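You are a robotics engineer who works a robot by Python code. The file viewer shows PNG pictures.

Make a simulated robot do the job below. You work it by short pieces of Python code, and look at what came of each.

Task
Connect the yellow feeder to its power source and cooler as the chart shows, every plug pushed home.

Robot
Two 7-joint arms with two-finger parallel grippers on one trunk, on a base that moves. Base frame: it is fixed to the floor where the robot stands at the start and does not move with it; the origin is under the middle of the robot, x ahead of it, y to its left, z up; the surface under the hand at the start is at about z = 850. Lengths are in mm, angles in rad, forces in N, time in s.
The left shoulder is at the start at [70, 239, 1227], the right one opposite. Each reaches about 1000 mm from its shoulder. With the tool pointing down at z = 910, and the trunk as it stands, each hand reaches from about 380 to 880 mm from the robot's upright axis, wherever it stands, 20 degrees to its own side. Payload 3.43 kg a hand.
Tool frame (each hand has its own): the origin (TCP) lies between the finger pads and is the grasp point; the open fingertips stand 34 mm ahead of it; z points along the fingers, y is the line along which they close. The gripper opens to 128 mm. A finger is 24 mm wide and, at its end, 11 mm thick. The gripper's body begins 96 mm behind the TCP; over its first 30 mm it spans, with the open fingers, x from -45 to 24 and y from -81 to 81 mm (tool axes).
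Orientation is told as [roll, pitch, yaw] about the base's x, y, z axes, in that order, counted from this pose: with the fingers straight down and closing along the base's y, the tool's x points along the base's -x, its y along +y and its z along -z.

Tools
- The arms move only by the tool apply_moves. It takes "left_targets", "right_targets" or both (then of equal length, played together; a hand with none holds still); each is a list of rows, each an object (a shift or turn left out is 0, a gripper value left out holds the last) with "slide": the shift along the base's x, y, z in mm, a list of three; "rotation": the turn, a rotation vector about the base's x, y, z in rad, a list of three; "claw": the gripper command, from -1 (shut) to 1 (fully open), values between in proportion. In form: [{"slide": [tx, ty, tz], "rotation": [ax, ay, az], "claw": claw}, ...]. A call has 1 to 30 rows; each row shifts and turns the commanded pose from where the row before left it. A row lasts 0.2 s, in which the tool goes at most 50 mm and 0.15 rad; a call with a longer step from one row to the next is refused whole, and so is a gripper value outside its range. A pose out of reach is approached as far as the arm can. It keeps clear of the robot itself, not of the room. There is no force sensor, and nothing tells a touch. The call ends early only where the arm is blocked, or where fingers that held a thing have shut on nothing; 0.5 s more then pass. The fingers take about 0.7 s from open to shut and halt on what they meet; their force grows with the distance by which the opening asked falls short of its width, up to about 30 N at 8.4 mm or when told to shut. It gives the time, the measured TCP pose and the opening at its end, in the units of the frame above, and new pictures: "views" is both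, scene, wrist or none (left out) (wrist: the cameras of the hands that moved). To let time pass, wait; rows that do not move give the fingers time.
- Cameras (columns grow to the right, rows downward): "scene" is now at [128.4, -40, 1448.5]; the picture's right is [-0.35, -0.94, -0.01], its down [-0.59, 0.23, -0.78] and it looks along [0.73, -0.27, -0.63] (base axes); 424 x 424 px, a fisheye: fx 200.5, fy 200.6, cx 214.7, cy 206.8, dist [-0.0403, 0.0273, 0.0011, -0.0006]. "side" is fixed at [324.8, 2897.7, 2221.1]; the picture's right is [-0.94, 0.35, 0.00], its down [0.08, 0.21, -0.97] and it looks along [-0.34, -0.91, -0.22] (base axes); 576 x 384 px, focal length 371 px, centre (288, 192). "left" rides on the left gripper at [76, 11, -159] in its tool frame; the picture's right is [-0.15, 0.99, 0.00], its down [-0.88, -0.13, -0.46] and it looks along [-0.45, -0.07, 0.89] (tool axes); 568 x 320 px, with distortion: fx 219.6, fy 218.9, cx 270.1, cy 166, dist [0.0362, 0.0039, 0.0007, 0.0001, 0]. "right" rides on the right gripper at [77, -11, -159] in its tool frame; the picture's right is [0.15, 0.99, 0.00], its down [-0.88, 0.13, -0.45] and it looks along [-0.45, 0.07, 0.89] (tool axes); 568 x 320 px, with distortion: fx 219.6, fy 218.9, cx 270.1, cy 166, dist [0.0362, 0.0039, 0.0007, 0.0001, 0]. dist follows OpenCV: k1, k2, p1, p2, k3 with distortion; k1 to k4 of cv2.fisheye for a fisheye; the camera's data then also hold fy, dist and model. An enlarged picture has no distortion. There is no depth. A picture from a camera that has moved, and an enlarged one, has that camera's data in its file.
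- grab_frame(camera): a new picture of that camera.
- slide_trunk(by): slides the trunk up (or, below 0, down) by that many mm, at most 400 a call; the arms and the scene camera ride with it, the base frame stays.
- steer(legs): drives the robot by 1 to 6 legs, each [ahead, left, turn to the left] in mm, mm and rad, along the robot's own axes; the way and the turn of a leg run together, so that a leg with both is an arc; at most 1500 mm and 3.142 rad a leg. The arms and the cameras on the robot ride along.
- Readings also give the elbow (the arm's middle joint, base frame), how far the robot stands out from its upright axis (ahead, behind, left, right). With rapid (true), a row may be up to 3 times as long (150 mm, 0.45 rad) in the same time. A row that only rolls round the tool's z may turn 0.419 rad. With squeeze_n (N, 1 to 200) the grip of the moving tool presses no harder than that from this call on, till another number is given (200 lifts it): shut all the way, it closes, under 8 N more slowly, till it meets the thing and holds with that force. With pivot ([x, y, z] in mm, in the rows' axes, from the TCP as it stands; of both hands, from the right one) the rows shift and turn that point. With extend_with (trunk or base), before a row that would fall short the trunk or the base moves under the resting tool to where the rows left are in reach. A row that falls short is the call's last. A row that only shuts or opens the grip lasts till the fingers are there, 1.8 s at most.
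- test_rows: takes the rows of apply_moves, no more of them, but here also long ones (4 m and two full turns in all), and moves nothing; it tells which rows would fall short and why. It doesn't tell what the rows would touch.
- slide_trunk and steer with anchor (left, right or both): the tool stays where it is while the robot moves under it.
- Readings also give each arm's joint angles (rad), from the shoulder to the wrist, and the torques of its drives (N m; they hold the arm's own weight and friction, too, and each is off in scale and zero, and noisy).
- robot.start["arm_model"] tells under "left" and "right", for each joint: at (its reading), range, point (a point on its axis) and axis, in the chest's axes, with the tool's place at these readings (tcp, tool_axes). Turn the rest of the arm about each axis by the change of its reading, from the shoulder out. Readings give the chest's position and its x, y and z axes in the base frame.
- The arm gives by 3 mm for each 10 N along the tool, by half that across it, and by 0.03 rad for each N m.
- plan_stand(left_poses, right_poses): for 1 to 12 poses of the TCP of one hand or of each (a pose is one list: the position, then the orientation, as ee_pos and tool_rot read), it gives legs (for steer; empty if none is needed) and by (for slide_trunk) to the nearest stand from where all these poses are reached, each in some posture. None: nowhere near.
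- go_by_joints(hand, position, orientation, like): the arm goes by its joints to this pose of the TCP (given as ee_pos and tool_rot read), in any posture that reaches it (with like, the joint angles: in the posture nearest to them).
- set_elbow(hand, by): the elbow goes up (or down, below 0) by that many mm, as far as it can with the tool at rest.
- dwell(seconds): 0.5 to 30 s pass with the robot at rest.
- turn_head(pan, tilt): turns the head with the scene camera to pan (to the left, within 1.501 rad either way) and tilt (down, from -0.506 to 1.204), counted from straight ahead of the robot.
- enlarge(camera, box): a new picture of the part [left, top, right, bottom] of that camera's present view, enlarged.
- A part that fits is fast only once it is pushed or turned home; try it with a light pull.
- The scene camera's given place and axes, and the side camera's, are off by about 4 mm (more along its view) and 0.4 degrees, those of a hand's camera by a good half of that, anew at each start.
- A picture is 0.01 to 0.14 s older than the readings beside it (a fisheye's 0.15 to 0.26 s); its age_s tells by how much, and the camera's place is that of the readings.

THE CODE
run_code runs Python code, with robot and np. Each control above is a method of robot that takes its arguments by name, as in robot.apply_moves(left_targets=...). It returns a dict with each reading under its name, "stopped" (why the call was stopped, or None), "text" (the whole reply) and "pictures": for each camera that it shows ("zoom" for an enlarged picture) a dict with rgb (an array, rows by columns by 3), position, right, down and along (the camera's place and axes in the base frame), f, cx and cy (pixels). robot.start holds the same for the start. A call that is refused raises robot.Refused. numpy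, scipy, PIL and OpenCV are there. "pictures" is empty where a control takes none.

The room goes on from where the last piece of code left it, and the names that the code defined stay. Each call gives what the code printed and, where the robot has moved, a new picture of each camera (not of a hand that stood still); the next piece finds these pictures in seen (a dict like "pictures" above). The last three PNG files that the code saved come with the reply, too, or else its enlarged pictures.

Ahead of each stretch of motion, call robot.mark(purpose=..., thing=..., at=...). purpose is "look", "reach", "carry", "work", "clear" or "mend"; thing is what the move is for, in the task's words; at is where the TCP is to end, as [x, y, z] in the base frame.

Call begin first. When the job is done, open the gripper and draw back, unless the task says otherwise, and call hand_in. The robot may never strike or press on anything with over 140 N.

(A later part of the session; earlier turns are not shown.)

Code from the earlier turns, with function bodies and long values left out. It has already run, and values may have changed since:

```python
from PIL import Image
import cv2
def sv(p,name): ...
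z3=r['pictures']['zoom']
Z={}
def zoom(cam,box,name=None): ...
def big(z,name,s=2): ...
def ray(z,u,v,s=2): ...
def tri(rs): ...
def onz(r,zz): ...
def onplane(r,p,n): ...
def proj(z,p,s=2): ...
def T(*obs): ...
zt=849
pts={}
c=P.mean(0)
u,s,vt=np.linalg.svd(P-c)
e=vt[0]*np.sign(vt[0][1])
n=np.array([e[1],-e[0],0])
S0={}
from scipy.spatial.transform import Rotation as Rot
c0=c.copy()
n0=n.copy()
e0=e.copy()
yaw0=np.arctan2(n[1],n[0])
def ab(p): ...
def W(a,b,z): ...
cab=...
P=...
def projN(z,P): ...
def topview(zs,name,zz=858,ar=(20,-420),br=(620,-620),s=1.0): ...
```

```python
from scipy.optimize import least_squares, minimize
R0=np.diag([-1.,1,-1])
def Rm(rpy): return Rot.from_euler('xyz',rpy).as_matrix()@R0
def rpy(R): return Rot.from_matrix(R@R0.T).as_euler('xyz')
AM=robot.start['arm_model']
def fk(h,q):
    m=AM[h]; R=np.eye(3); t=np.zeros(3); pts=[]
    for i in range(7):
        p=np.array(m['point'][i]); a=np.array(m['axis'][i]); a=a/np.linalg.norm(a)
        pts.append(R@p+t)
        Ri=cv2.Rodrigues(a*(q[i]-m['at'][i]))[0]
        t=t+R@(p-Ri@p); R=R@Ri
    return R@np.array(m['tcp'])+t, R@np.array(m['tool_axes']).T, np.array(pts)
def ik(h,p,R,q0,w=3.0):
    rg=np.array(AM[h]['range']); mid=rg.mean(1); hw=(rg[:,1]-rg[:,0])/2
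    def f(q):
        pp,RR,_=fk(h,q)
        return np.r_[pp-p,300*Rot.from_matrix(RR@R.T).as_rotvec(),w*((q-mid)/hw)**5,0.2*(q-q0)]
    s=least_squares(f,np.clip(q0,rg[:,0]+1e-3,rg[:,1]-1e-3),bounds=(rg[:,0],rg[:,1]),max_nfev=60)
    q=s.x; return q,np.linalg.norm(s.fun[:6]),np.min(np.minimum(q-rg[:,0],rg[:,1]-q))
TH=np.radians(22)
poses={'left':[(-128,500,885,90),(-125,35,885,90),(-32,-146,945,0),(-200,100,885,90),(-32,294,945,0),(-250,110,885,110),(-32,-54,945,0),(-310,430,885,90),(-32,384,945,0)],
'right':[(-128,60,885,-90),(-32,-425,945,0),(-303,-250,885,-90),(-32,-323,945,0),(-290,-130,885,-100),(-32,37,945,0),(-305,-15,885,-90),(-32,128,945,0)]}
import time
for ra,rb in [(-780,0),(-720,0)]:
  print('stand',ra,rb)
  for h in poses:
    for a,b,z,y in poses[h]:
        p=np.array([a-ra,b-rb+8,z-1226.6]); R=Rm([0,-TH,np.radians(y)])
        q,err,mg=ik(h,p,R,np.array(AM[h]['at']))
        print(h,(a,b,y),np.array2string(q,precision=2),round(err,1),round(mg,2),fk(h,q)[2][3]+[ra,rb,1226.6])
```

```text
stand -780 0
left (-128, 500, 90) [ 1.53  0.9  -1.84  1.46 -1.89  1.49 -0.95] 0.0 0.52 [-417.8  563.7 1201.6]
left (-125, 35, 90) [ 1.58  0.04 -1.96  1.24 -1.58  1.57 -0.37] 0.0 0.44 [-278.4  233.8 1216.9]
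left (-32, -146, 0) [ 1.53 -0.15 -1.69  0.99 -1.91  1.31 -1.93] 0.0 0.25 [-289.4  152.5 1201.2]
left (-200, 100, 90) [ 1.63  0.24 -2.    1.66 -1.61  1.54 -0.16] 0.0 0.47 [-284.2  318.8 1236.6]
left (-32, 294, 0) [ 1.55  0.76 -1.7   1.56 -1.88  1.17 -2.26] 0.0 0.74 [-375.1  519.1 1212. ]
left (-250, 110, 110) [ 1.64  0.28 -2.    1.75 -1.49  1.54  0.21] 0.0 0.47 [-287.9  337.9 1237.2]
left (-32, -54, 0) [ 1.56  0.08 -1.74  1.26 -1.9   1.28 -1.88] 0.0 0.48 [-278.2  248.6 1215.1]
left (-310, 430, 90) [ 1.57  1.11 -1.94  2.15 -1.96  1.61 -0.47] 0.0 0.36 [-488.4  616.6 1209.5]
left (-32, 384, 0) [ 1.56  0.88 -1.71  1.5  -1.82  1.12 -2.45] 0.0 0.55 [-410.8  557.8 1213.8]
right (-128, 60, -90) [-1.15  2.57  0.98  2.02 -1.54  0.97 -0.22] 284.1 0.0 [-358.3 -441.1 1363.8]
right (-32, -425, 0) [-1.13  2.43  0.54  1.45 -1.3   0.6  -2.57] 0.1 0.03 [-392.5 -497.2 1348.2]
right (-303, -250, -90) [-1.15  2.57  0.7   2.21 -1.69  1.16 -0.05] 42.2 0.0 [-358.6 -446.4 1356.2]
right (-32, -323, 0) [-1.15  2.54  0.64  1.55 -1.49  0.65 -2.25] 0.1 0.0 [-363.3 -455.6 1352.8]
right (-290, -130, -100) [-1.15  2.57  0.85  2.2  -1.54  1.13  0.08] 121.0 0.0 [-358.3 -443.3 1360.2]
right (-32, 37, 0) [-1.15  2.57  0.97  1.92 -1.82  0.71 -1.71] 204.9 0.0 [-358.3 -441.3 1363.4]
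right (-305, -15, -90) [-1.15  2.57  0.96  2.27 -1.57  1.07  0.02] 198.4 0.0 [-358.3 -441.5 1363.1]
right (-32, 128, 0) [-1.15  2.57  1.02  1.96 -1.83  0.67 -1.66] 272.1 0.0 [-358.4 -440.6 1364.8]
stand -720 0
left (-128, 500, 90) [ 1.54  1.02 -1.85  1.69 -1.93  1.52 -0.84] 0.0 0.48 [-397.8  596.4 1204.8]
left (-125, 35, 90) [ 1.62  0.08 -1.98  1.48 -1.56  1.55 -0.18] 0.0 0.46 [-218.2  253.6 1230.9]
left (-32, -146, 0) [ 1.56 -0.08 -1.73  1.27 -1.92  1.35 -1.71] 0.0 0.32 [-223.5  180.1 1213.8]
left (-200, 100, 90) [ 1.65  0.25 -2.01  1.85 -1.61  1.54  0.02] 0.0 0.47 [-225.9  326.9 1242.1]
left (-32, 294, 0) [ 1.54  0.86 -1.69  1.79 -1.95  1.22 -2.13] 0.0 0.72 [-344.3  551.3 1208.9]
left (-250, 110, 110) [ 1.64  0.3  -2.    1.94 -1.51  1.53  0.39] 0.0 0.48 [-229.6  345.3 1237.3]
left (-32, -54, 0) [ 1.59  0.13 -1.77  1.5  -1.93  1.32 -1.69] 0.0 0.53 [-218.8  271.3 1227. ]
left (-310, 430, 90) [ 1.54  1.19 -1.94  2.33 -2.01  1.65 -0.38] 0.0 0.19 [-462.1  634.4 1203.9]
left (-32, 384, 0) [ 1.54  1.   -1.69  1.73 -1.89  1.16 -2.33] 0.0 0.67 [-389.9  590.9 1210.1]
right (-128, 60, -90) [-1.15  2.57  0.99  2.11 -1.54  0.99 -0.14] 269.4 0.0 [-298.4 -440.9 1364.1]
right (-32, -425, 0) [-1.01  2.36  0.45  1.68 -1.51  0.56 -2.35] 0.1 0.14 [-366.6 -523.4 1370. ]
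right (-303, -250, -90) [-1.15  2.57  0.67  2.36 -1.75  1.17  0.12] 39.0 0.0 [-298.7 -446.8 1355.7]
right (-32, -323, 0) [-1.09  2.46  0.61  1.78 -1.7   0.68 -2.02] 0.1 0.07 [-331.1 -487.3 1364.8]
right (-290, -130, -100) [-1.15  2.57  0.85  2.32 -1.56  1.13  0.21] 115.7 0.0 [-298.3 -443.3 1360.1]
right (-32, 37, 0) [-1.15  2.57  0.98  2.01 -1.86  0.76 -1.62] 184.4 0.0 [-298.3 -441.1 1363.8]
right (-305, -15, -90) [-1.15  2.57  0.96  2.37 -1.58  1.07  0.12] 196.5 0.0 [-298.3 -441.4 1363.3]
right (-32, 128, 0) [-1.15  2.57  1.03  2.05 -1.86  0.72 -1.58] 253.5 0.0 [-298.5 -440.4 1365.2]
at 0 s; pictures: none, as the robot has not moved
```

```python
qn=np.array([1.55,0.7,-1.8,1.6,-1.8,1.3,-1.2])
for ra,rb,cz in [(-760,0,1226.6),(-760,0,1330)]:
  print('stand',ra,rb,cz)
  for h in ['right','left']:
    for a,b,z,y in poses[h]:
        p=np.array([a-ra,b-rb+8,z-cz]); R=Rm([0,-TH,np.radians(y)])
        q,err,mg=ik(h,p,R,qn)
        print(h,(a,b,y),np.array2string(q,precision=2),round(err,1),round(mg,2),fk(h,q)[2][3]+[ra,rb,cz])
q0=np.array(AM['right']['at'])
for tgt,y in [((-128,60,1000),-90),((-250,-150,1100),-60),((-300,-300,1150),-40)]:
    p=np.array([tgt[0]+760,tgt[1]+8,tgt[2]-1226.6]);q1,_,_=ik('right',p,Rm([0,-TH,np.radians(y)]),qn)
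    print(tgt,np.array2string(q1,precision=2))
    p0=fk('right',q0)[0]
    for s in np.linspace(0,1,9):
        pp,RR,pts=fk('right',q0+(q1-q0)*s); d=(p-p0)/np.linalg.norm(p-p0)
        t=np.clip((pp-p0)@d,0,np.linalg.norm(p-p0))
        print(' ',s,pp,np.linalg.norm(pp-p0-t*d).round(),np.array2string(RR[:,2],precision=2),pts[3])
```

```text
stand -760 0 1226.6
right (-128, 60, -90) [ 1.54 -0.16 -1.91  1.08 -1.56  1.62 -0.34] 0.0 0.24 [-269.9 -134.2 1203. ]
right (-32, -425, 0) [ 1.55  0.97 -1.72  1.53 -1.8   1.09 -2.51] 0.0 0.5 [-418.8 -566.4 1219.3]
right (-303, -250, -90) [ 1.63  0.64 -2.03  2.21 -1.79  1.58  0.02] 0.0 0.31 [-327.  -464.7 1234.2]
right (-32, -323, 0) [ 1.54  0.84 -1.7   1.63 -1.89  1.16 -2.27] 0.0 0.74 [-377.5 -528.4 1216.5]
right (-290, -130, -100) [ 1.64  0.33 -2.01  2.   -1.59  1.53  0.26] 0.0 0.48 [-273.2 -343.4 1242.4]
right (-32, 37, 0) [ 1.58  0.14 -1.75  1.38 -1.91  1.28 -1.81] 0.0 0.54 [-258.9 -257.8 1223.6]
right (-305, -15, -90) [ 1.64  0.05 -1.99  1.88 -1.54  1.52  0.24] 0.0 0.45 [-258.4 -222.9 1243.8]
right (-32, 128, 0) [ 1.55 -0.08 -1.72  1.15 -1.91  1.31 -1.84] 0.0 0.33 [-263.2 -166.9 1211.7]
left (-128, 500, 90) [ 1.54  0.94 -1.84  1.54 -1.9   1.5  -0.91] 0.0 0.51 [-411.   575.4 1203.5]
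left (-125, 35, 90) [ 1.6   0.06 -1.97  1.32 -1.57  1.56 -0.31] 0.0 0.44 [-258.1  241.8 1222.5]
left (-32, -146, 0) [ 1.54 -0.12 -1.71  1.1  -1.92  1.32 -1.85] 0.0 0.28 [-266.7  164.  1205.5]
left (-200, 100, 90) [ 1.64  0.24 -2.    1.72 -1.61  1.54 -0.1 ] 0.0 0.47 [-264.9  322.5 1239.2]
left (-32, 294, 0) [ 1.56  0.8  -1.71  1.64 -1.91  1.18 -2.21] 0.0 0.79 [-364.8  530.6 1212.4]
left (-250, 110, 110) [ 1.64  0.29 -2.    1.81 -1.5   1.53  0.27] 0.0 0.47 [-268.7  341.3 1238. ]
left (-32, -54, 0) [ 1.58  0.1  -1.75  1.35 -1.91  1.29 -1.81] 0.0 0.5 [-258.2  257.6 1219.8]
left (-310, 430, 90) [ 1.56  1.13 -1.94  2.21 -1.98  1.63 -0.44] 0.0 0.3 [-479.4  622.9 1208.2]
left (-32, 384, 0) [ 1.56  0.92 -1.71  1.58 -1.84  1.13 -2.41] 0.0 0.59 [-403.7  569.7 1213.9]
stand -760 0 1330
right (-128, 60, -90) [ 1.31 -0.19 -1.84  0.9  -1.8   1.59 -0.4 ] 0.0 0.21 [-289.4 -119.2 1215.3]
right (-32, -425, 0) [ 1.4   0.92 -1.77  1.45 -1.88  0.91 -2.48] 0.0 0.53 [-407.9 -553.3 1278.6]
right (-303, -250, -90) [ 1.37  0.63 -2.01  2.07 -2.01  1.56 -0.  ] 0.0 0.44 [-333.5 -459.1 1245.6]
right (-32, -323, 0) [ 1.39  0.8  -1.74  1.54 -2.01  1.01 -2.23] 0.0 0.77 [-371.8 -515.8 1268.2]
right (-290, -130, -100) [ 1.4   0.32 -2.01  1.88 -1.8   1.53  0.24] 0.0 0.48 [-280.5 -340.7 1248.3]
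right (-32, 37, 0) [ 1.41  0.11 -1.78  1.29 -2.05  1.19 -1.81] 0.0 0.51 [-265.  -246.7 1255.5]
right (-305, -15, -90) [ 1.4   0.05 -2.01  1.75 -1.76  1.54  0.21] 0.0 0.45 [-266.9 -223.9 1244.3]
right (-32, 128, 0) [ 1.38 -0.11 -1.74  1.05 -2.05  1.22 -1.85] 0.0 0.3 [-274.2 -154.7 1243. ]
left (-128, 500, 90) [ 1.31  0.88 -1.77  1.41 -2.01  1.38 -0.9 ] 0.0 0.63 [-403.1  558.  1243.2]
left (-125, 35, 90) [ 1.38  0.03 -1.92  1.19 -1.76  1.54 -0.34] 0.0 0.44 [-268.6  231.1 1234.8]
left (-32, -146, 0) [ 1.37 -0.15 -1.73  0.99 -2.05  1.23 -1.87] 0.0 0.25 [-278.8  151.5 1237.4]
left (-200, 100, 90) [ 1.42  0.23 -1.98  1.6  -1.8   1.52 -0.12] 0.0 0.48 [-271.2  316.7 1248.5]
left (-32, 294, 0) [ 1.39  0.76 -1.74  1.56 -2.03  1.05 -2.18] 0.0 0.82 [-361.   518.5 1261.8]
left (-250, 110, 110) [ 1.41  0.28 -1.98  1.69 -1.7   1.52  0.25] 0.0 0.48 [-275.1  336.  1247.1]
left (-32, -54, 0) [ 1.41  0.07 -1.78  1.26 -2.05  1.2  -1.81] 0.0 0.48 [-265.   246.9 1251.3]
left (-310, 430, 90) [ 1.26  1.08 -1.85  2.08 -2.17  1.52 -0.42] 0.0 0.43 [-472.3  610.  1245.7]
left (-32, 384, 0) [ 1.41  0.88 -1.75  1.5  -1.94  0.96 -2.37] 0.0 0.63 [-395.5  557.2 1270.4]
(-128, 60, 1000) [ 1.78 -0.15 -1.95  1.14 -1.34  1.65 -0.36]
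  0.0 [ 454.8 -381.1   69.2] 0.0 [-0.   -0.01 -1.  ] [ 157.  -536.8  291. ]
  0.125 [ 439.  -499.7   20.6] 129.0 [ 0.08  0.23 -0.97] [  94.1 -617.3  188.5]
  0.25 [ 444.  -541.9  -84.6] 223.0 [ 0.1   0.47 -0.88] [  89.  -656.7   59.3]
  0.375 [ 485.5 -493.  -196.1] 283.0 [ 0.02  0.65 -0.76] [ 145.7 -650.4  -59.6]
  0.5 [ 543.1 -371.  -270.2] 279.0 [-0.16  0.72 -0.67] [ 247.5 -599.5 -134.9]
  0.625 [ 584.8 -218.2 -296.3] 216.0 [-0.36  0.63 -0.69] [ 362.5 -510.8 -148.5]
  0.75 [ 600.   -80.3 -292. ] 136.0 [-0.45  0.38 -0.81] [ 455.6 -395.4 -102.8]
  0.875 [ 607.7   14.7 -272.2] 69.0 [-0.34  0.01 -0.94] [ 500.1 -266.4  -18.3]
  1.0 [ 632.    68.  -226.6] 0.0 [ 0.   -0.37 -0.93] [ 485.  -137.    74.2]
(-250, -150, 1100) [ 2.13  0.43 -1.97  2.13 -1.4   1.52 -0.53]
  0.0 [ 454.8 -381.1   69.2] 0.0 [-0.   -0.01 -1.  ] [ 157.  -536.8  291. ]
  0.125 [ 417.5 -470.4   31.4] 104.0 [ 0.06  0.13 -0.99] [  83.2 -602.9  216.5]
  0.25 [ 404.6 -495.3  -40.1] 166.0 [ 0.09  0.31 -0.95] [  60.9 -645.   116.7]
  0.375 [ 424.2 -456.8 -109.4] 190.0 [ 0.06  0.45 -0.89] [  95.4 -659.9   22.3]
  0.5 [ 458.6 -372.9 -150.5] 166.0 [-0.02  0.52 -0.86] [ 175.  -646.8  -37.4]
  0.625 [ 484.3 -272.9 -161.7] 111.0 [-0.11  0.46 -0.88] [ 274.5 -607.8  -44.4]
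  0.75 [ 492.8 -187.7 -157.7] 55.0 [-0.13  0.28 -0.95] [ 364.1 -546.7    4. ]
  0.875 [ 495.6 -141.  -149. ] 27.0 [-0.02  0.   -1.  ] [ 417.6 -469.2   94.8]
  1.0 [ 510.  -142.  -126.6] 0.0 [ 0.19 -0.32 -0.93] [ 419.7 -381.1  204.6]
(-300, -300, 1150) [ 2.28  0.93 -1.94  2.4  -1.46  1.61 -1.07]
  0.0 [ 454.8 -381.1   69.2] 0.0 [-0.   -0.01 -1.  ] [ 157.  -536.8  291. ]
  0.125 [ 407.3 -465.1   46.7] 99.0 [ 0.06  0.05 -1.  ] [  76.4 -588.7  239.6]
  0.25 [ 377.7 -500.5   -6.1] 161.0 [ 0.1   0.15 -0.98] [  35.3 -627.7  162.8]
  0.375 [ 377.2 -489.   -64.1] 180.0 [ 0.1   0.25 -0.96] [  40.2 -651.8   83.5]
  0.5 [ 397.9 -443.1 -105.8] 156.0 [ 0.09  0.31 -0.95] [  85.2 -660.2   24.6]
  0.625 [ 423.6 -381.9 -123.2] 107.0 [ 0.07  0.29 -0.95] [ 154.4 -653.1    3.1]
  0.75 [ 442.8 -326.2 -120.8] 58.0 [ 0.09  0.19 -0.98] [ 225.7 -632.    25.8]
  0.875 [ 453.8 -293.  -105.3] 29.0 [ 0.16 -0.   -0.99] [ 277.1 -598.8   88.3]
  1.0 [ 460.  -292.   -76.6] 0.0 [ 0.29 -0.24 -0.93] [ 291.7 -556.2  176.8]
at 0 s; pictures: none, as the robot has not moved
```

```python
tp=W(-750,0,0)[:2]-np.array([0.1,1.9]); th=yaw0+0.001
V=np.array([[np.sin(th),-(1-np.cos(th))],[1-np.cos(th),np.sin(th)]])/th
leg=np.linalg.solve(V,tp); print(leg,th)
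Rz=lambda a:Rot.from_euler('z',a).as_matrix()
endp=np.r_[tp,0]+Rz(th)@np.array(robot.start['right_ee_pos'])
robot.mark(purpose='reach',thing='plug of the red lead',at=[float(x) for x in endp])
r=robot.steer(legs=[[float(leg[0]),float(leg[1]),float(th)]]); print(r['text'])
r=robot.turn_head(pan=0.0,tilt=0.80); print(r['text']); last=r
```

```text
[ 147.1 -141.8] -0.2574274505485934
t: 2.4
left_ee_pos: [675.1, -261.0, 1244.9]
left_tool_rot: [0.002, 0.0, -0.259]
left_grip_width: 127.8
left_joint angles: [1.857, 0.321, -1.272, 1.62, -1.265, 1.932, -1.745]
left_joint torques: [27.45, -0.64, 7.32, -1.09, -0.08, 0.07, -0.09]
left_elbow: [666.8, 54.3, 1353.3]
right_ee_pos: [462.4, -659.6, 1292.3]
right_tool_rot: [0.001, -0.002, -0.257]
right_grip_width: 127.9
right_joint angles: [-0.171, 2.285, 0.492, 1.881, -0.829, 1.562, -2.588]
right_joint torques: [9.83, 14.88, 7.35, -6.14, -0.16, -0.2, -0.16]
right_elbow: [131.1, -730.7, 1515.4]
trunk travel left (down, up): [-707.0, 233.0]
robot x, y, heading: [125.3, -161.4, -0.259]
stands out: [601.0, 299.0, 420.0, 642.0]
chest position: [130.3, -161.1, 1226.1]
chest axes: [[0.9667, -0.2559, -0.003], [0.2559, 0.9667, 0.0006], [0.0028, -0.0013, 1.0]]
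head pan, tilt: [-0.358, 0.681]
t: 3.7
left_ee_pos: [676.2, -260.6, 1243.2]
left_tool_rot: [0.002, 0.002, -0.26]
left_grip_width: 127.8
left_joint angles: [1.857, 0.319, -1.274, 1.618, -1.265, 1.932, -1.747]
left_joint torques: [27.49, 0.23, 8.0, -1.22, 0.02, 0.23, -0.05]
left_elbow: [666.8, 54.3, 1353.3]
right_ee_pos: [463.3, -660.1, 1290.7]
right_tool_rot: [0.001, 0.0, -0.257]
right_grip_width: 127.9
right_joint angles: [-0.173, 2.285, 0.492, 1.881, -0.829, 1.562, -2.588]
right_joint torques: [10.84, 15.11, 7.83, -5.86, -0.08, -0.13, -0.17]
right_elbow: [131.1, -730.7, 1515.4]
trunk travel left (down, up): [-707.0, 233.0]
robot x, y, heading: [125.3, -161.4, -0.259]
stands out: [602.0, 299.0, 419.0, 643.0]
chest position: [130.2, -162.2, 1226.6]
chest axes: [[0.9667, -0.256, -0.0035], [0.256, 0.9667, 0.0012], [0.0031, -0.0021, 1.0]]
head pan, tilt: [0.0, 0.799]
at 4 s; pictures: scene, right, left, side
```

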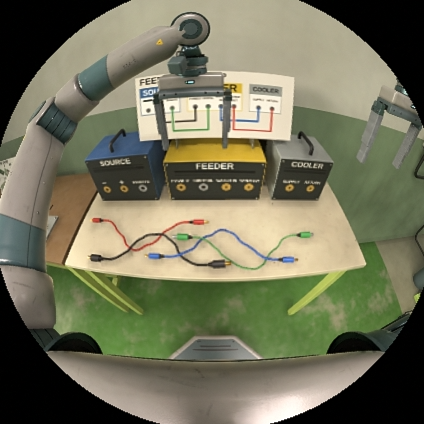

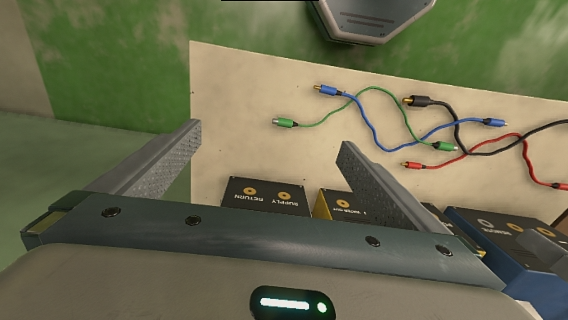

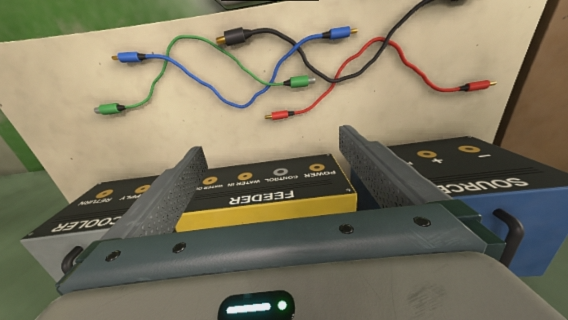

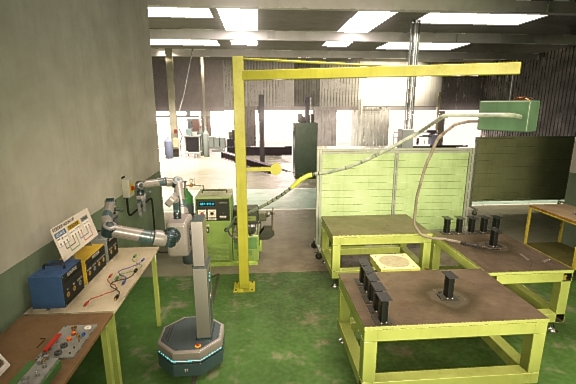

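```python
from scipy import ndimage as ndi
print({k:v for k,v in seen['scene'].items() if k!='rgb'}); print({k:v for k,v in seen['left'].items() if k!='rgb'})
def camR(z): 
    R=np.array([z['right'],z['down'],z['along']],float).T
    u,s,vt=np.linalg.svd(R); return u@vt
CAL={k:np.zeros(6) for k in ['scene','left','right','side']}
def corr(z,cam,cal=None):
    cal=CAL[cam] if cal is None else cal
    raw=z.get('raw',None) or {k:z[k] for k in ('position','right','down','along')}
    R=camR(raw); y=dict(z); y['raw']=raw; y['cam']=cam
    y['position']=np.array(raw['position'])+R@cal[:3]; R2=R@cv2.Rodrigues(cal[3:].astype(float))[0]
    y['right'],y['down'],y['along']=R2.T
    return y
def rawproj(z,P):
    q=(np.atleast_2d(P)-z['position'])@camR(z)
    K=np.array([[z['f'],0,z['cx']],[0,z.get('fy',z['f']),z['cy']],[0,0,1.]])
    if 'dist' not in z: return (q[:,:2]/q[:,2:])*z['f']+[z['cx'],z['cy']]
    if len(z['dist'])==4: return cv2.fisheye.projectPoints(q[None].astype(float),np.zeros(3),np.zeros(3),K,np.array(z['dist'],float))[0][0]
    return cv2.projectPoints(q.astype(float),np.zeros(3),np.zeros(3),K,np.array(z['dist'],float))[0][:,0]
def frame(cam): return corr(robot.grab_frame(camera=cam)['pictures'][cam],cam)
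def zoomat(cam,P,mag=6,fr=None):
    fr=fr or frame(cam); H,Wd=fr['rgb'].shape[:2]
    if (np.array(P)-fr['position'])@fr['along']<20: return None
    u,v=rawproj(fr,P)[0]
    if not(0<u<Wd and 0<v<H): return None
    w=int(round(Wd/mag));h=int(round(H/mag))
    l=int(np.clip(round(u-w/2),0,Wd-w));t=int(np.clip(round(v-h/2),0,H-h))
    return corr(zoom(cam,[l,t,l+w,t+h]),cam)
def samp(z,P,img=None):
    u,v=projN(z,P); img=z['rgb'].astype(np.float32) if img is None else img
    return cv2.remap(img,u.astype(np.float32),v.astype(np.float32),cv2.INTER_LINEAR,borderMode=cv2.BORDER_REPLICATE)
UP=np.array([0,0,1.])
def rect(z,P,ex,ey,half=32,s=4):
    g=np.arange(-half*s,half*s+1)/s; X,Y=np.meshgrid(g,g)
    return samp(z,P+X[...,None]*ex+Y[...,None]*ey)
def ringfit(z,P,R=18.0,search=12):
    ex,ey=-e0,-UP; s=4; half=36
    im=rect(z,P,ex,ey,half,s); g=ndi.gaussian_filter(im[...,:2].mean(2),1.0)
    gg=np.arange(-(R+4)*s,(R+4)*s+1)/s; X,Y=np.meshgrid(gg,gg); rr=np.hypot(X,Y)
    k=((rr<R)&(rr>R-3)).astype(np.float32);k/=k.sum();k2=((rr>R)&(rr<R+3)).astype(np.float32);k-=k2/k2.sum()
    m=cv2.filter2D(g.astype(np.float32),-1,k); C=half*s; sub=m[C-search*s:C+search*s+1,C-search*s:C+search*s+1]
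    iy,ix=np.unravel_index(sub.argmax(),sub.shape); cc=np.array([ix/s-search,iy/s-search])
    an=np.linspace(0,2*np.pi,120,endpoint=False); rs=np.arange(R-3,R+3.01,0.05)
    for it in range(2):
        xs=(cc[0]+np.outer(np.cos(an),rs)+half)*s; ys=(cc[1]+np.outer(np.sin(an),rs)+half)*s
        pr=ndi.map_coordinates(g,[ys,xs],order=1); d=-ndi.gaussian_filter1d(pr,8,axis=1,order=1)
        j=d.argmax(1); st=pr[:,:15].mean(1)-pr[:,-15:].mean(1)
        ok=(st>0.55*np.percentile(st,70))&(j>3)&(j<len(rs)-4)
        E=cc+np.c_[np.cos(an),np.sin(an)]*rs[j][:,None]
        if ok.sum()<20: return None
        f=lambda x:np.hypot(*(E[ok]-x[:2]).T)-x[2]
        so=least_squares(f,[*cc,R],loss='cauchy',f_scale=0.15); cc=so.x[:2]
    inl=np.abs(so.fun)<0.4
    vis=np.clip(im,0,255).astype(np.uint8).copy()
    for p in E[ok][inl]: cv2.circle(vis,tuple(int(round(x)) for x in (p+half)*s),1,(255,0,0),-1)
    return dict(P=P+cc[0]*ex+cc[1]*ey,R=so.x[2],frac=inl.sum()/120,rms=so.fun[inl].std(),vis=vis)
def spotfit(z,P,search=9):
    ex,ey=-e0,-n0; s=4; half=18
    im=rect(z,P,ex,ey,half,s); g=im.mean(2); bg=np.median(g); d=ndi.gaussian_filter(g,14)-ndi.gaussian_filter(g,3)
    C=half*s; sub=d[C-search*s:C+search*s+1,C-search*s:C+search*s+1]; iy,ix=np.unravel_index(sub.argmax(),sub.shape); iy+=C-search*s; ix+=C-search*s
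    lab,_=ndi.label(d>0.4*d[iy,ix]); m=lab==lab[iy,ix]; w=(d-0.4*d[iy,ix])*m; cy,cx=ndi.center_of_mass(w)
    vis=np.clip(im,0,255).astype(np.uint8).copy(); cv2.circle(vis,(int(round(cx)),int(round(cy))),16,(255,0,0),1)
    return dict(P=P+(cx/s-half)*ex+(cy/s-half)*ey,con=d[iy,ix]/bg,area=m.sum()/s/s,vis=cv2.resize(vis,(289,289)))
OBS=[]
def mkobs(z,name,P,tag,R=None):
    q=(P-z['position'])@camR(z)
    return dict(cam=z['cam'],name=name,tag=tag,o=np.array(z['raw']['position'],float),R=camR(z['raw']),d=q/np.linalg.norm(q),ang=None if R is None else R/np.linalg.norm(q))
def sheet(ims,name,nc=6,sz=190):
    if not ims: return
    nr=(len(ims)+nc-1)//nc; out=np.zeros((nr*sz,nc*sz,3),np.uint8)
    for i,(t,im) in enumerate(ims):
        im=cv2.resize(im,(sz,sz),interpolation=cv2.INTER_AREA); cv2.putText(im,t,(2,12),0,0.42,(0,255,255),1); out[i//nc*sz:(i//nc+1)*sz,i%nc*sz:(i%nc+1)*sz]=im
    Image.fromarray(out).save(name)
LM=dict(S0); RINGS=list(S0)
def measure(cam,tag,names,search=12,minfrac=0.7):
    fr=frame(cam); ims=[]; new=[]
    for nm in names:
        dist=np.linalg.norm(LM[nm]-fr['position'])
        z=zoomat(cam,LM[nm],6 if cam in('scene','side') else float(np.clip(dist/60,3,6)),fr)
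        if z is None: continue
        if nm in RINGS:
            f=ringfit(z,LM[nm],search=search)
            if f is None: continue
            good=f['frac']>minfrac; print(cam,nm,ab(f['P'])-ab(LM[nm]),'R %.2f frac %.2f rms %.2f'%(f['R'],f['frac'],f['rms']),good)
            if good: new.append(mkobs(z,nm,f['P'],tag,f['R']))
        else:
            f=spotfit(z,LM[nm],min(search,9)); good=0.04<f['con']<0.6 and f['area']<22
            print(cam,nm,ab(f['P'])-ab(LM[nm]),'con %.2f area %.1f'%(f['con'],f['area']),good)
            if good: new.append(mkobs(z,nm,f['P'],tag))
        if good: ims.append((cam[0]+' '+nm,f['vis']))
    return new,ims
allims=[]
for cam in ['scene','left','right']:
    o,i=measure(cam,'s1',RINGS); OBS+=o; allims+=i
sheet(allims,'a.png')
zs=[zoomat('scene',W(a,b,850),4) for a in(-80,-280) for b in (480,250,0,-250,-480)]
topview(zs,'b.png',zz=849,s=1.3)
```

```text
{'position': array([ 258.9, -196.1, 1437.2]), 'right': array([-0.3, -1. , -0. ]), 'down': array([-0.7,  0.2, -0.7]), 'along': array([ 0.7, -0.2, -0.7]), 'f': 200.5, 'cx': 214.7, 'cy': 206.8, 'fy': 200.6, 'dist': array([-0.,  0.,  0., -0.]), 'model': 'fisheye', 'age_s': 0.239}
{'position': array([ 604.2, -230.1, 1402.7]), 'right': array([0.4, 0.9, 0. ]), 'down': array([ 0.8, -0.4,  0.5]), 'along': array([ 0.4, -0.2, -0.9]), 'f': 219.6, 'cx': 270.1, 'cy': 166.0, 'fy': 218.9, 'dist': array([0., 0., 0., 0., 0.]), 'model': 'radial', 'age_s': 0.071}
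scene minus [ 0.   5.5 -3.9] R 18.19 frac 1.00 rms 0.11 True
scene plus [-0.   4.8 -4.4] R 18.26 frac 1.00 rms 0.09 True
scene remote [-0.   4.3 -4.4] R 18.29 frac 1.00 rms 0.09 True
scene power [ 0.   3.9 -4. ] R 18.31 frac 1.00 rms 0.08 True
scene control [-0.   4.  -3.4] R 18.30 frac 1.00 rms 0.09 True
scene win [ 0.   3.4 -3.7] R 18.35 frac 1.00 rms 0.08 True
scene wout [ 0.   3.6 -3.5] R 18.36 frac 1.00 rms 0.09 True
scene supply [ 0.   2.6 -4.3] R 18.50 frac 1.00 rms 0.10 True
scene return [ 0.   2.7 -4. ] R 18.44 frac 1.00 rms 0.10 True
left minus [ 0.   5.2 -2.9] R 18.21 frac 1.00 rms 0.12 True
left plus [ 0.   5.  -4.6] R 18.29 frac 1.00 rms 0.12 True
left remote [  0.  -10.5   5.1] R 18.03 frac 0.10 rms 0.15 False
left power [-0.   3.2 -8.1] R 18.52 frac 1.00 rms 0.10 True
left control [ 0.   2.1 -9.4] R 18.57 frac 1.00 rms 0.10 True
left win [ -0.    0.5 -10.9] R 18.64 frac 1.00 rms 0.11 True
left wout [ -0.   -1.  -12.5] R 18.73 frac 1.00 rms 0.12 True
left supply [ -0.   -6.3 -16.1] R 18.80 frac 0.68 rms 0.13 False
left return [ 0.  -1.6  3.9] R 19.44 frac 0.14 rms 0.13 False
right minus [-0.  15.1 -5.3] R 18.15 frac 0.97 rms 0.22 True
right plus [-0.  15.9 -7.5] R 18.15 frac 0.75 rms 0.17 True
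right remote [-0.  16.5 -8.7] R 18.40 frac 0.88 rms 0.18 True
right power [-0.  10.2  4.7] R 18.35 frac 0.12 rms 0.23 False
right control [ 0.  -6.8  5. ] R 17.11 frac 0.19 rms 0.19 False
right win [ 0.  -8.1  9.7] R 17.74 frac 0.11 rms 0.18 False
right wout [ -0.   14.4 -16.7] R 18.80 frac 0.91 rms 0.13 True
right supply [0.  4.8 1.8] R 18.93 frac 0.11 rms 0.17 False
right return [ 0.  -0.9 10.8] R 17.49 frac 0.17 rms 0.21 False
at 4 s; pictures: a.png, b.png
```

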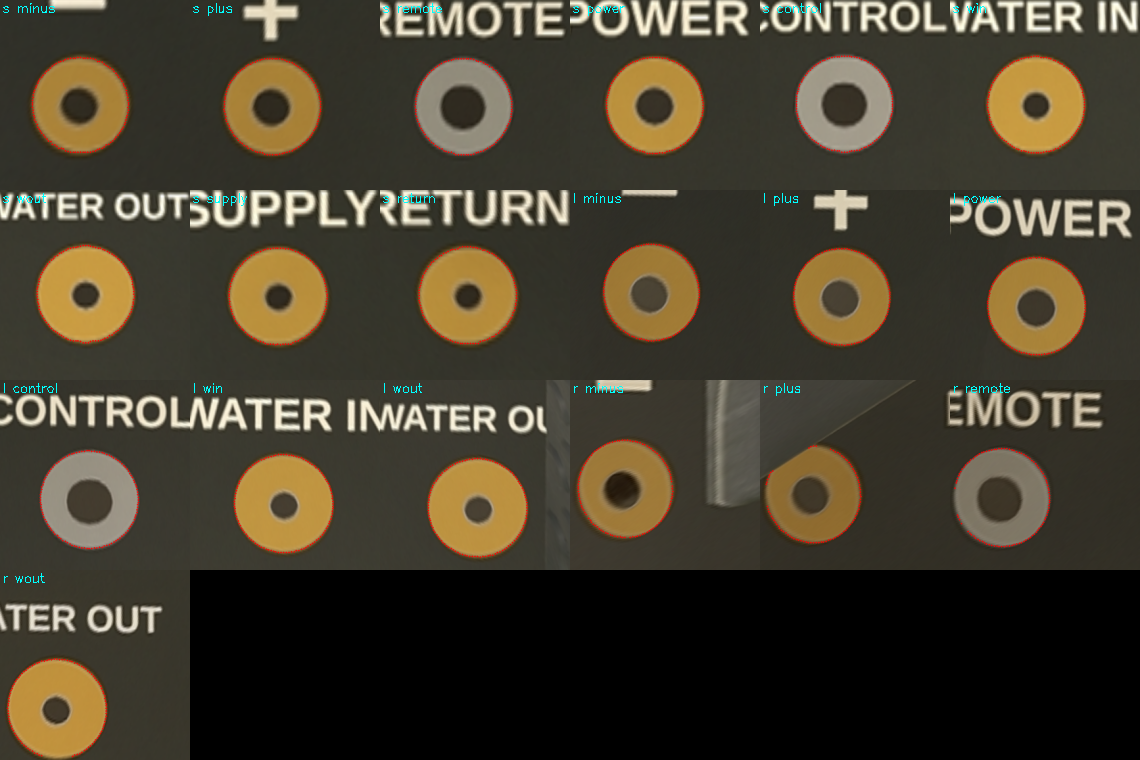

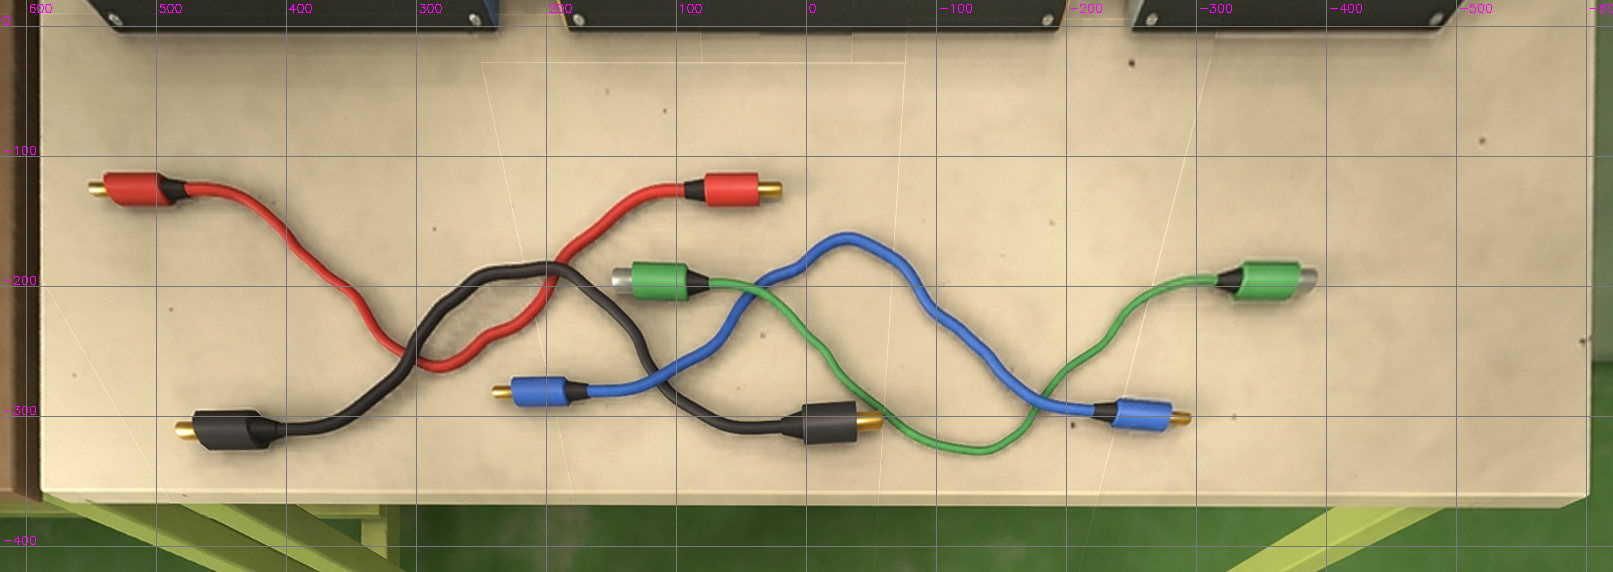

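```python
SP=[]
for i,(x,y) in enumerate([(665,111),(434,229),(1131,63),(1073,425),(1482,141),(763,335),(1233,417),(171,309),(1052,222),(922,159),(607,91),(734,374)]):
    LM['p%d'%i]=W(20-y/1.3,620-x/1.3,849); SP.append('p%d'%i)
o,allims=measure('scene','s1',SP); OBS+=o
GEO={}
def BA(verbose=True,sp=0.5,sr=0.0012):
    global GEO
    cams=['scene','left','right','side']; views=sorted({(o['cam'],o['tag']) for o in OBS}); vi={v:i for i,v in enumerate(views)}
    names=RINGS+SP; ni={n:i for i,n in enumerate(names)}
    oc=np.array([cams.index(o['cam']) for o in OBS]); ov=np.array([vi[(o['cam'],o['tag'])] for o in OBS]); on=np.array([ni[o['name']] for o in OBS])
    oo=np.array([o['o'] for o in OBS]); oR=np.array([o['R'] for o in OBS]); od=np.array([o['d'] for o in OBS]); oa=np.array([o['ang'] or 0 for o in OBS])
    nr=len(RINGS); ns=len(SP)
    x0=np.r_[np.zeros(24),0,0,920,850,18,[ab(LM[k])[1] for k in RINGS],np.zeros(nr),np.array([ab(LM[k])[:2] for k in SP]).ravel(),np.zeros(6*len(views))]
    def un(x):
        cal=x[:24].reshape(4,6); a0,sl,zs,zt,Rr=x[24:29]; b=x[29:29+nr]; dz=x[29+nr:29+2*nr]; s=x[29+2*nr:29+2*nr+2*ns].reshape(-1,2); dv=x[29+2*nr+2*ns:].reshape(-1,6)
        A=np.r_[np.c_[a0+sl*b,b,zs+dz],np.c_[s,np.full(ns,zt)]]
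        P=c0+A[:,:1]*n0+A[:,1:2]*e0; P[:,2]=A[:,2]
        return cal,P,dv,Rr,dz
    def res(x,full=False):
        cal,P,dv,Rr,dz=un(x); d=cal[oc]+dv[ov]
        q=np.einsum('ni,nij->nj',P[on]-oo,oR)-d[:,:3]; q=Rot.from_rotvec(-d[:,3:]).apply(q); L=np.linalg.norm(q,axis=1)
        er=(q-od*L[:,None]); sg=np.where(on<nr,0.05+0.00015*L,0.15+0.0003*L)
        if full: return np.linalg.norm(er,axis=1),oa*L
        pr=np.array([[4,4,5,.007,.007,.007],[2,2,2.5,.004,.004,.004],[2,2,2.5,.004,.004,.004],[4,4,5,.007,.007,.007]])
        rr=er/sg[:,None]; nn=np.linalg.norm(rr,axis=1,keepdims=True); rr=rr/np.sqrt(np.sqrt(1+(nn/2.5)**2))
        return np.r_[rr.ravel(),np.where(oa>0,(oa*L-Rr)/(0.04+0.0002*L),0),(cal/pr).ravel(),(dv/[sp,sp,sp,sr,sr,sr]).ravel(),dz/0.1,(x-x0)[29:29+2*nr+2*ns]/100]
    s=least_squares(res,x0,x_scale='jac'); cal,P,dv,Rr,dz=un(s.x); sd=np.sqrt(np.diag(np.linalg.inv(s.jac.T@s.jac)))
    for i,k in enumerate(cams): CAL[k]=cal[i].copy()
    for k in names: LM[k]=P[ni[k]].copy()
    GEO=dict(a0=s.x[24],sl=s.x[25],zs=s.x[26],zt=s.x[27],R=Rr,dv={v:dv[vi[v]] for v in views})
    er,_=res(s.x,True)
    print('a0 %.2f±%.2f slope %.4f zs %.2f±%.2f zt %.2f±%.2f R %.2f  rms %.2f max %.2f n %d'%(s.x[24],sd[24],s.x[25],s.x[26],sd[26],s.x[27],sd[27],Rr,np.sqrt((er**2).mean()),er.max(),len(er)))
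    if verbose:
        for i,k in enumerate(cams[:3]): print(k,cal[i,:3],cal[i,3:]*1000,'±',sd[6*i:6*i+3],sd[6*i+3:6*i+6]*1000)
        for v in views[-8:]: print(v,dv[vi[v],:3],dv[vi[v],3:]*1000)
        print({k:round(ab(LM[k])[1],1) for k in RINGS})
    for o,e_ in zip(OBS,er):
        if e_>1: print('bad',o['cam'],o['tag'],o['name'],round(e_,1))
    return er
BA()
OBS=[o for o in OBS if o['cam']=='scene']
for cam in ['left','right']:
    o,i=measure(cam,'s1',RINGS+SP,minfrac=0.65); OBS+=o; allims+=i
er=BA()
sheet(allims,'a.png',nc=9,sz=140)
```

```text
scene p0 [0.2 0.2 0. ] con 0.19 area 8.8 True
scene p1 [ 0.1 -0.3  0. ] con 0.19 area 7.7 True
scene p2 [-0.2 -0.4  0. ] con 0.38 area 16.7 True
scene p3 [0.1 0.4 0. ] con 0.36 area 11.8 True
scene p4 [-0.1 -0.   0. ] con 0.26 area 15.9 True
scene p5 [-0.1  0.8  0. ] con 0.18 area 13.1 True
scene p6 [ 0.2 -0.7  0. ] con 0.16 area 12.4 True
scene p7 [-0.2 -0.1  0. ] con 0.16 area 8.7 True
scene p8 [-0.6  0.5  0. ] con 0.11 area 14.6 True
scene p9 [1.1 8.1 0. ] con 0.01 area 27.6 False
scene p10 [-0.5 -0.3  0. ] con 0.09 area 12.5 True
scene p11 [-8.9 -8.   0. ] con 0.02 area 5.8 False
a0 -9.09±3.06 slope 0.0103 zs 922.04±3.78 zt 846.73±34.11 R 18.10  rms 0.11 max 0.28 n 29
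scene [ 1.   0.5 -0.8] [-1.1 -0.2  7.2] ± [2.2 3.4 2.4] [4.6 3.4 2.3]
left [ 0.2 -0.9 -1.3] [ 1.6 -1.8  1.4] ± [1.8 1.8 2. ] [3.5 2.5 2.7]
right [-0.3  1.   1.4] [-2.  -1.  -1.6] ± [1.9 1.8 2.1] [3.3 2.4 2.7]
('left', 's1') [ 0.  -0.1 -0.1] [ 0.1 -0.2  0.1]
('right', 's1') [-0.   0.1  0.1] [-0.2 -0.1 -0.1]
('scene', 's1') [ 0.  0. -0.] [-0.  -0.   0.2]
{'minus': np.float64(474.5), 'plus': np.float64(384.2), 'remote': np.float64(294.1), 'power': np.float64(128.9), 'control': np.float64(38.7), 'win': np.float64(-51.4), 'wout': np.float64(-141.6), 'supply': np.float64(-317.1), 'return': np.float64(-417.2)}
left minus [-0.  -0.1  0.2] R 18.03 frac 1.00 rms 0.15 True
left plus [0.  0.  0.2] R 18.05 frac 1.00 rms 0.14 True
left remote [-0.  10.6  8.4] R 18.54 frac 0.17 rms 0.22 False
left power [0.  0.  0.3] R 18.15 frac 1.00 rms 0.12 True
left control [-0.  -0.1  0.3] R 18.16 frac 1.00 rms 0.13 True
left win [-0.   0.1  0.3] R 18.18 frac 1.00 rms 0.14 True
left wout [-0.   0.3  0.5] R 18.24 frac 1.00 rms 0.13 True
left supply [-0.   0.4  0.3] R 18.18 frac 0.70 rms 0.14 True
left return [0.  0.6 0.4] R 18.32 frac 1.00 rms 0.19 True
left p0 [0.1 0.1 0. ] con 0.20 area 8.1 True
left p1 [0.1 0.3 0. ] con 0.19 area 7.2 True
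left p2 [-3.9  4.3  0. ] con 0.23 area 144.1 False
left p3 [ 0.7 -0.5  0. ] con 0.25 area 11.9 True
left p4 [0.1 0.4 0. ] con 0.26 area 15.6 True
left p5 [ 0.4 -0.2  0. ] con 0.17 area 13.4 True
left p6 [ 0.6 -0.5  0. ] con 0.15 area 12.3 True
left p7 [0.3 0.9 0. ] con 0.17 area 8.0 True
left p8 [ 0.3 -0.2  0. ] con 0.10 area 14.2 True
left p9 [-1.3  6.4  0. ] con 0.01 area 44.1 False
left p10 [0.3 0.4 0. ] con 0.10 area 10.3 True
left p11 [-10.3  -2.4   0. ] con 0.03 area 12.2 False
right minus [-0.  -0.1  0.2] R 17.89 frac 1.00 rms 0.21 True
right plus [ 0.   0.1 -0.1] R 17.74 frac 0.78 rms 0.13 True
right remote [-0.   0.4  0. ] R 17.97 frac 1.00 rms 0.18 True
right power [0.  0.1 0.3] R 18.28 frac 0.29 rms 0.06 False
right control [-0.   6.2 -5.5] R 17.84 frac 0.23 rms 0.20 False
right win [  0.  -11.6 -12.8] R 17.18 frac 0.17 rms 0.16 False
right wout [-0.   0.1 -0.3] R 18.12 frac 1.00 rms 0.14 True
right supply [ 0.  -0.5 -0.3] R 18.22 frac 1.00 rms 0.12 True
right return [ 0.  -1.1 -0.5] R 18.21 frac 1.00 rms 0.12 True
right p0 [-0.5  0.1  0. ] con 0.21 area 8.1 True
right p1 [-0.3  0.5  0. ] con 0.20 area 7.3 True
right p2 [-0.7 -0.5  0. ] con 0.40 area 16.3 True
right p3 [  0.9 -12.6   0. ] con 0.31 area 36.5 False
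right p4 [-1.  -1.4  0. ] con 0.27 area 15.4 True
right p5 [-0.6 -0.1  0. ] con 0.18 area 13.4 True
right p6 [-1.2 -1.2  0. ] con 0.15 area 12.2 True
right p8 [-0.8 -0.6  0. ] con 0.11 area 14.4 True
right p9 [-4.4  5.2  0. ] con 0.19 area 160.6 False
right p10 [-0.1  0.4  0. ] con 0.10 area 10.8 True
right p11 [-9.2 -7.   0. ] con 0.02 area 5.0 False
a0 -10.05±2.63 slope 0.0114 zs 922.56±3.31 zt 847.23±3.65 R 18.12  rms 0.10 max 0.26 n 50
scene [ 0.8 -1.8 -2.2] [-4.4  0.   8. ] ± [1.9 2.1 2.1] [2.4 2.3 2.2]
left [ 0.4 -1.3 -2.3] [ 1.9 -2.4  2.3] ± [1.8 1.6 1.8] [2.1 1.7 2.4]
right [-0.7  0.8  2.9] [-1.5  1.  -1.1] ± [1.9 1.6 1.8] [2.5 1.7 2.4]
('left', 's1') [ 0.  -0.1 -0.1] [ 0.2 -0.2  0.2]
('right', 's1') [-0.   0.1  0.1] [-0.1  0.1 -0.1]
('scene', 's1') [ 0. -0. -0.] [-0.1  0.   0.2]
{'minus': np.float64(474.6), 'plus': np.float64(384.3), 'remote': np.float64(294.1), 'power': np.float64(128.9), 'control': np.float64(38.7), 'win': np.float64(-51.5), 'wout': np.float64(-141.6), 'supply': np.float64(-317.1), 'return': np.float64(-417.2)}
at 4 s; pictures: a.png
```

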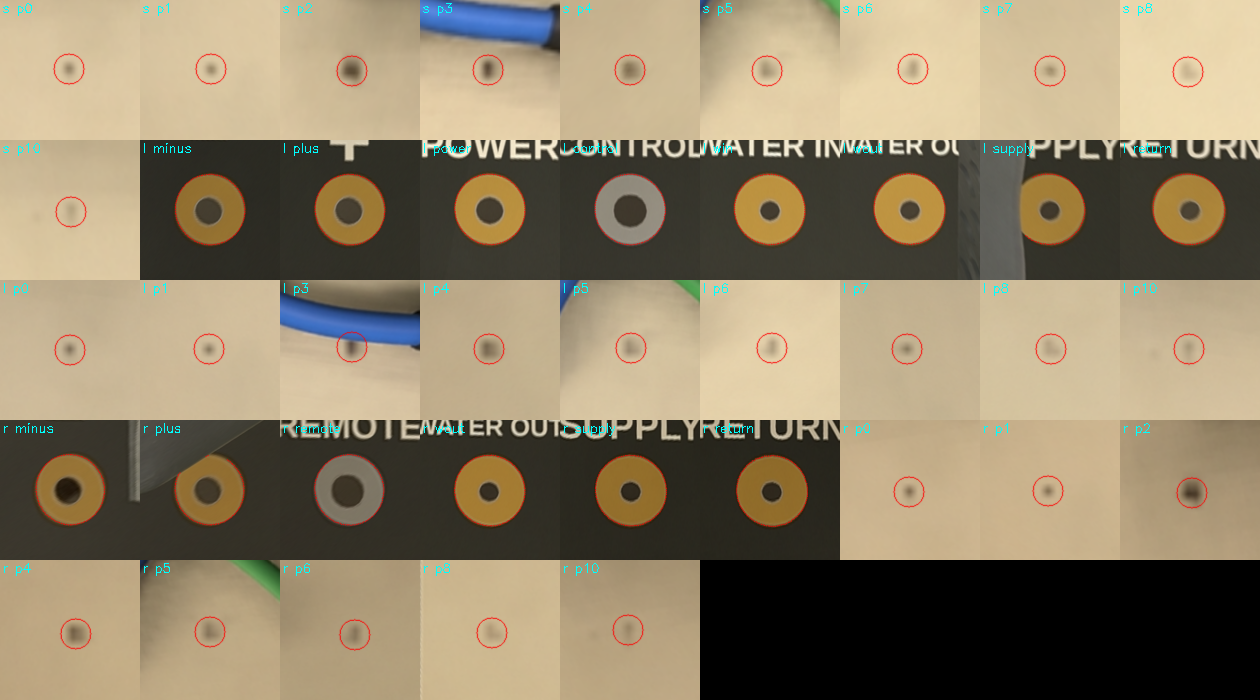

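```python
SP=[s for s in SP if s not in('p9','p11')]; OBS=[o for o in OBS if not(o['name']=='p3' and o['cam']=='left')]
def reframe():
    global c0,n0,e0,yaw0
    e=LM['minus']-LM['return']; e[2]=0; e/=np.linalg.norm(e); n=np.array([e[1],-e[0],0])
    c0=(LM['control']+LM['win'])/2; e0=e; n0=n; yaw0=np.arctan2(n[1],n[0])
reframe(); print(c0,yaw0,{k:round(float(ab(LM[k])[1]),1) for k in RINGS})
# plug: pose=(x,y,z of body front face centre, yaw, pitch); dims: body R, body L, pin R, pin L
DIM={'red':[10.5,40,4.5,18],'blue':[10.5,40,4.5,18],'green':[12,40,8,15],'black':[14,40,6.5,20]}
def axis(po): return np.array([np.cos(po[3])*np.cos(po[4]),np.sin(po[3])*np.cos(po[4]),np.sin(po[4])])
def contour(z,po,dm):
    # 3D outline points, tangents, part ids
    F=po[:3]; a=axis(po); Rb,Lb,Rp,Lp=dm; o=z['position']-F; t=o@a; w=o-t*a; D=np.linalg.norm(w); w/=D; v=np.cross(a,w)
    P=[];Tn=[];I=[]
    def side(R,s0,s1,n,i):
        ph=np.arccos(R/D)
        for sg in(1,-1):
            for s in np.linspace(s0,s1,n): P.append(F+s*a+R*(np.cos(ph)*w+sg*np.sin(ph)*v));Tn.append(a);I.append(i)
    def arc(R,s,near,n,i,lo=-1.15,hi=1.15):
        for ph in np.linspace(lo,hi,n)+(0 if near else np.pi):
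            P.append(F+s*a+R*(np.cos(ph)*w+np.sin(ph)*v));Tn.append(-np.sin(ph)*w+np.cos(ph)*v);I.append(i)
    side(Rb,-Lb+3,-3,12,0)
    t0=z.get('t0',t)
    arc(Rb-0.2,-0.2,t0<0,14,1) if t0<0 else (arc(Rb-.2,-.2,False,7,1,0.85,1.3),arc(Rb-.2,-.2,False,7,1,-1.3,-0.85))
    arc(Rb-0.2,-Lb+.2,True,14,2) if t0>-Lb else (arc(Rb-.2,-Lb+.2,False,7,2,0.85,1.3),arc(Rb-.2,-Lb+.2,False,7,2,-1.3,-0.85))
    hid=np.sqrt(Rb**2-Rp**2)*max(0,-t0)/z.get('D0',D)
    s0=min(hid+1.5,Lp-5); side(Rp,s0,Lp-4,6,3 if hid+1<Lp-4.5 else -1)
    arc(Rp-1.3,Lp,t0<Lp,8,4,-0.9,0.9)
    return np.array(P),np.array(Tn),np.array(I)
def fitplug(zs,po,col,fitdim=False,rng=(5,2.5,1.2,0.8),parts=(0,1,2,3,4),prior=None):
    po=np.array(po,float); dm=np.array(DIM[col],float)
    labs=[cv2.GaussianBlur(cv2.cvtColor(z['rgb'],cv2.COLOR_RGB2LAB).astype(np.float32)*np.array([0.5 if col!='black' else 1,1,1],np.float32),(0,0),0.8) for z in zs]
    for rg in rng:
        data=[]
        for z,lab in zip(zs,labs):
            o=z['position']-po[:3]; z['t0']=o@axis(po); z['D0']=np.sqrt(o@o-z['t0']**2)
            P,Tn,I=contour(z,po,dm); uv=np.array(projN(z,P)).T; t=np.array(projN(z,P+0.1*Tn)).T-uv; t/=np.linalg.norm(t,axis=1,keepdims=True); nn=np.c_[-t[:,1],t[:,0]]
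            sc=z['f']/((po[:3]-z['position'])@z['along']); ds=np.arange(-rg*sc-1.5,rg*sc+1.5,0.2)
            Q=uv[:,None]+nn[:,None]*ds[None,:,None]; pr=cv2.remap(lab,Q[...,0].astype(np.float32),Q[...,1].astype(np.float32),cv2.INTER_LINEAR,borderMode=cv2.BORDER_REPLICATE)
            g=np.linalg.norm(ndi.gaussian_filter1d(pr,3,axis=1,order=1),axis=2)*5; j=g.argmax(1); gm=g.max(1)
            ok=(j>1)&(j<len(ds)-2)&(gm>1.5)&np.isin(I,z.get('parts',parts))
            data.append((uv+nn*ds[j][:,None],nn,ok,sc))
        def f(x):
            d=x[5:] if fitdim else dm; r=[]
            for z,(E,nn,ok,sc) in zip(zs,data):
                uv=np.array(projN(z,contour(z,x[:5],d)[0])).T; r.append((((uv-E)*nn).sum(1)/sc)[ok]*z.get('w',1))
            r=np.concatenate(r)/0.25; r=np.sign(r)*np.sqrt(np.log1p((r/(rg))**2))*rg
            return np.r_[r,(x[:5]-po)*[.02,.02,.02,1,1],prior(x[:5]) if prior else []]
        s=least_squares(f,np.r_[po,dm] if fitdim else po,x_scale=([1,1,1,.03,.03]+([1]*4 if fitdim else [])),diff_step=1e-6); po=s.x[:5]
        if fitdim: dm=s.x[5:]
    return po,dm
def overlay(z,po,dm,half=48):
    z=dict(z); z.pop('t0',None); z.pop('D0',None)
    P,_,I=contour(z,po,dm); uv=np.array(projN(z,P)).T; cu=np.array(projN(z,po[:3]-16*axis(po))); sc=z['f']/((po[:3]-z['position'])@z['along']); k=400/(2*half*sc)
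    M=np.array([[k,0,200-k*cu[0]],[0,k,200-k*cu[1]]]); im=cv2.warpAffine(z['rgb'],M,(400,400),flags=cv2.INTER_CUBIC)
    for p in uv[I>=0]*k+M[:,2]: cv2.circle(im,(int(round(p[0]*8)),int(round(p[1]*8))),9,(255,0,255),-1,cv2.LINE_AA,3)
    return im
def pp(po): return 'ab %s yaw %.1f pitch %.1f'%(ab(po[:3]),np.degrees((po[3]-yaw0+np.pi)%(2*np.pi)-np.pi),np.degrees(po[4]))
PL={}; ims=[]
init={'redR':(-138,45,-90),'redL':(-138,535,90),'blueR':(-310,-265,-90),'blueL':(-288,230,90),'greenL':(-208,140,90),'greenR':(-208,-360,-90),'blackR':(-315,-30,-90),'blackL':(-318,465,90)}
zs=[zoomat('scene',W(a,b,850),4) for a in(-80,-280) for b in (480,250,0,-250,-480)]
topview(zs,'b.png',zz=GEO['zt']+11,s=1.0)
FT={}
for h in ['left','right']:
    R=Rm(last[h+'_tool_rot']); p=np.array(last[h+'_ee_pos'])
    FT[h]=[(last[h+'_grip_width'],p,R,[zoomat(h,p+R@[0,sg*66,30],4) for sg in(-1,1)])]
Image.fromarray(np.vstack([np.hstack([z['rgb'] for z in FT[h][0][3]]) for h in FT])).save('c.png')
```

```text
[ 841.1 -352.4  922.6] -0.2698665367614613 {'minus': 481.0, 'plus': 390.7, 'remote': 300.5, 'power': 135.3, 'control': 45.1, 'win': -45.1, 'wout': -135.2, 'supply': -310.7, 'return': -410.9}
at 4 s; pictures: b.png, c.png
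```

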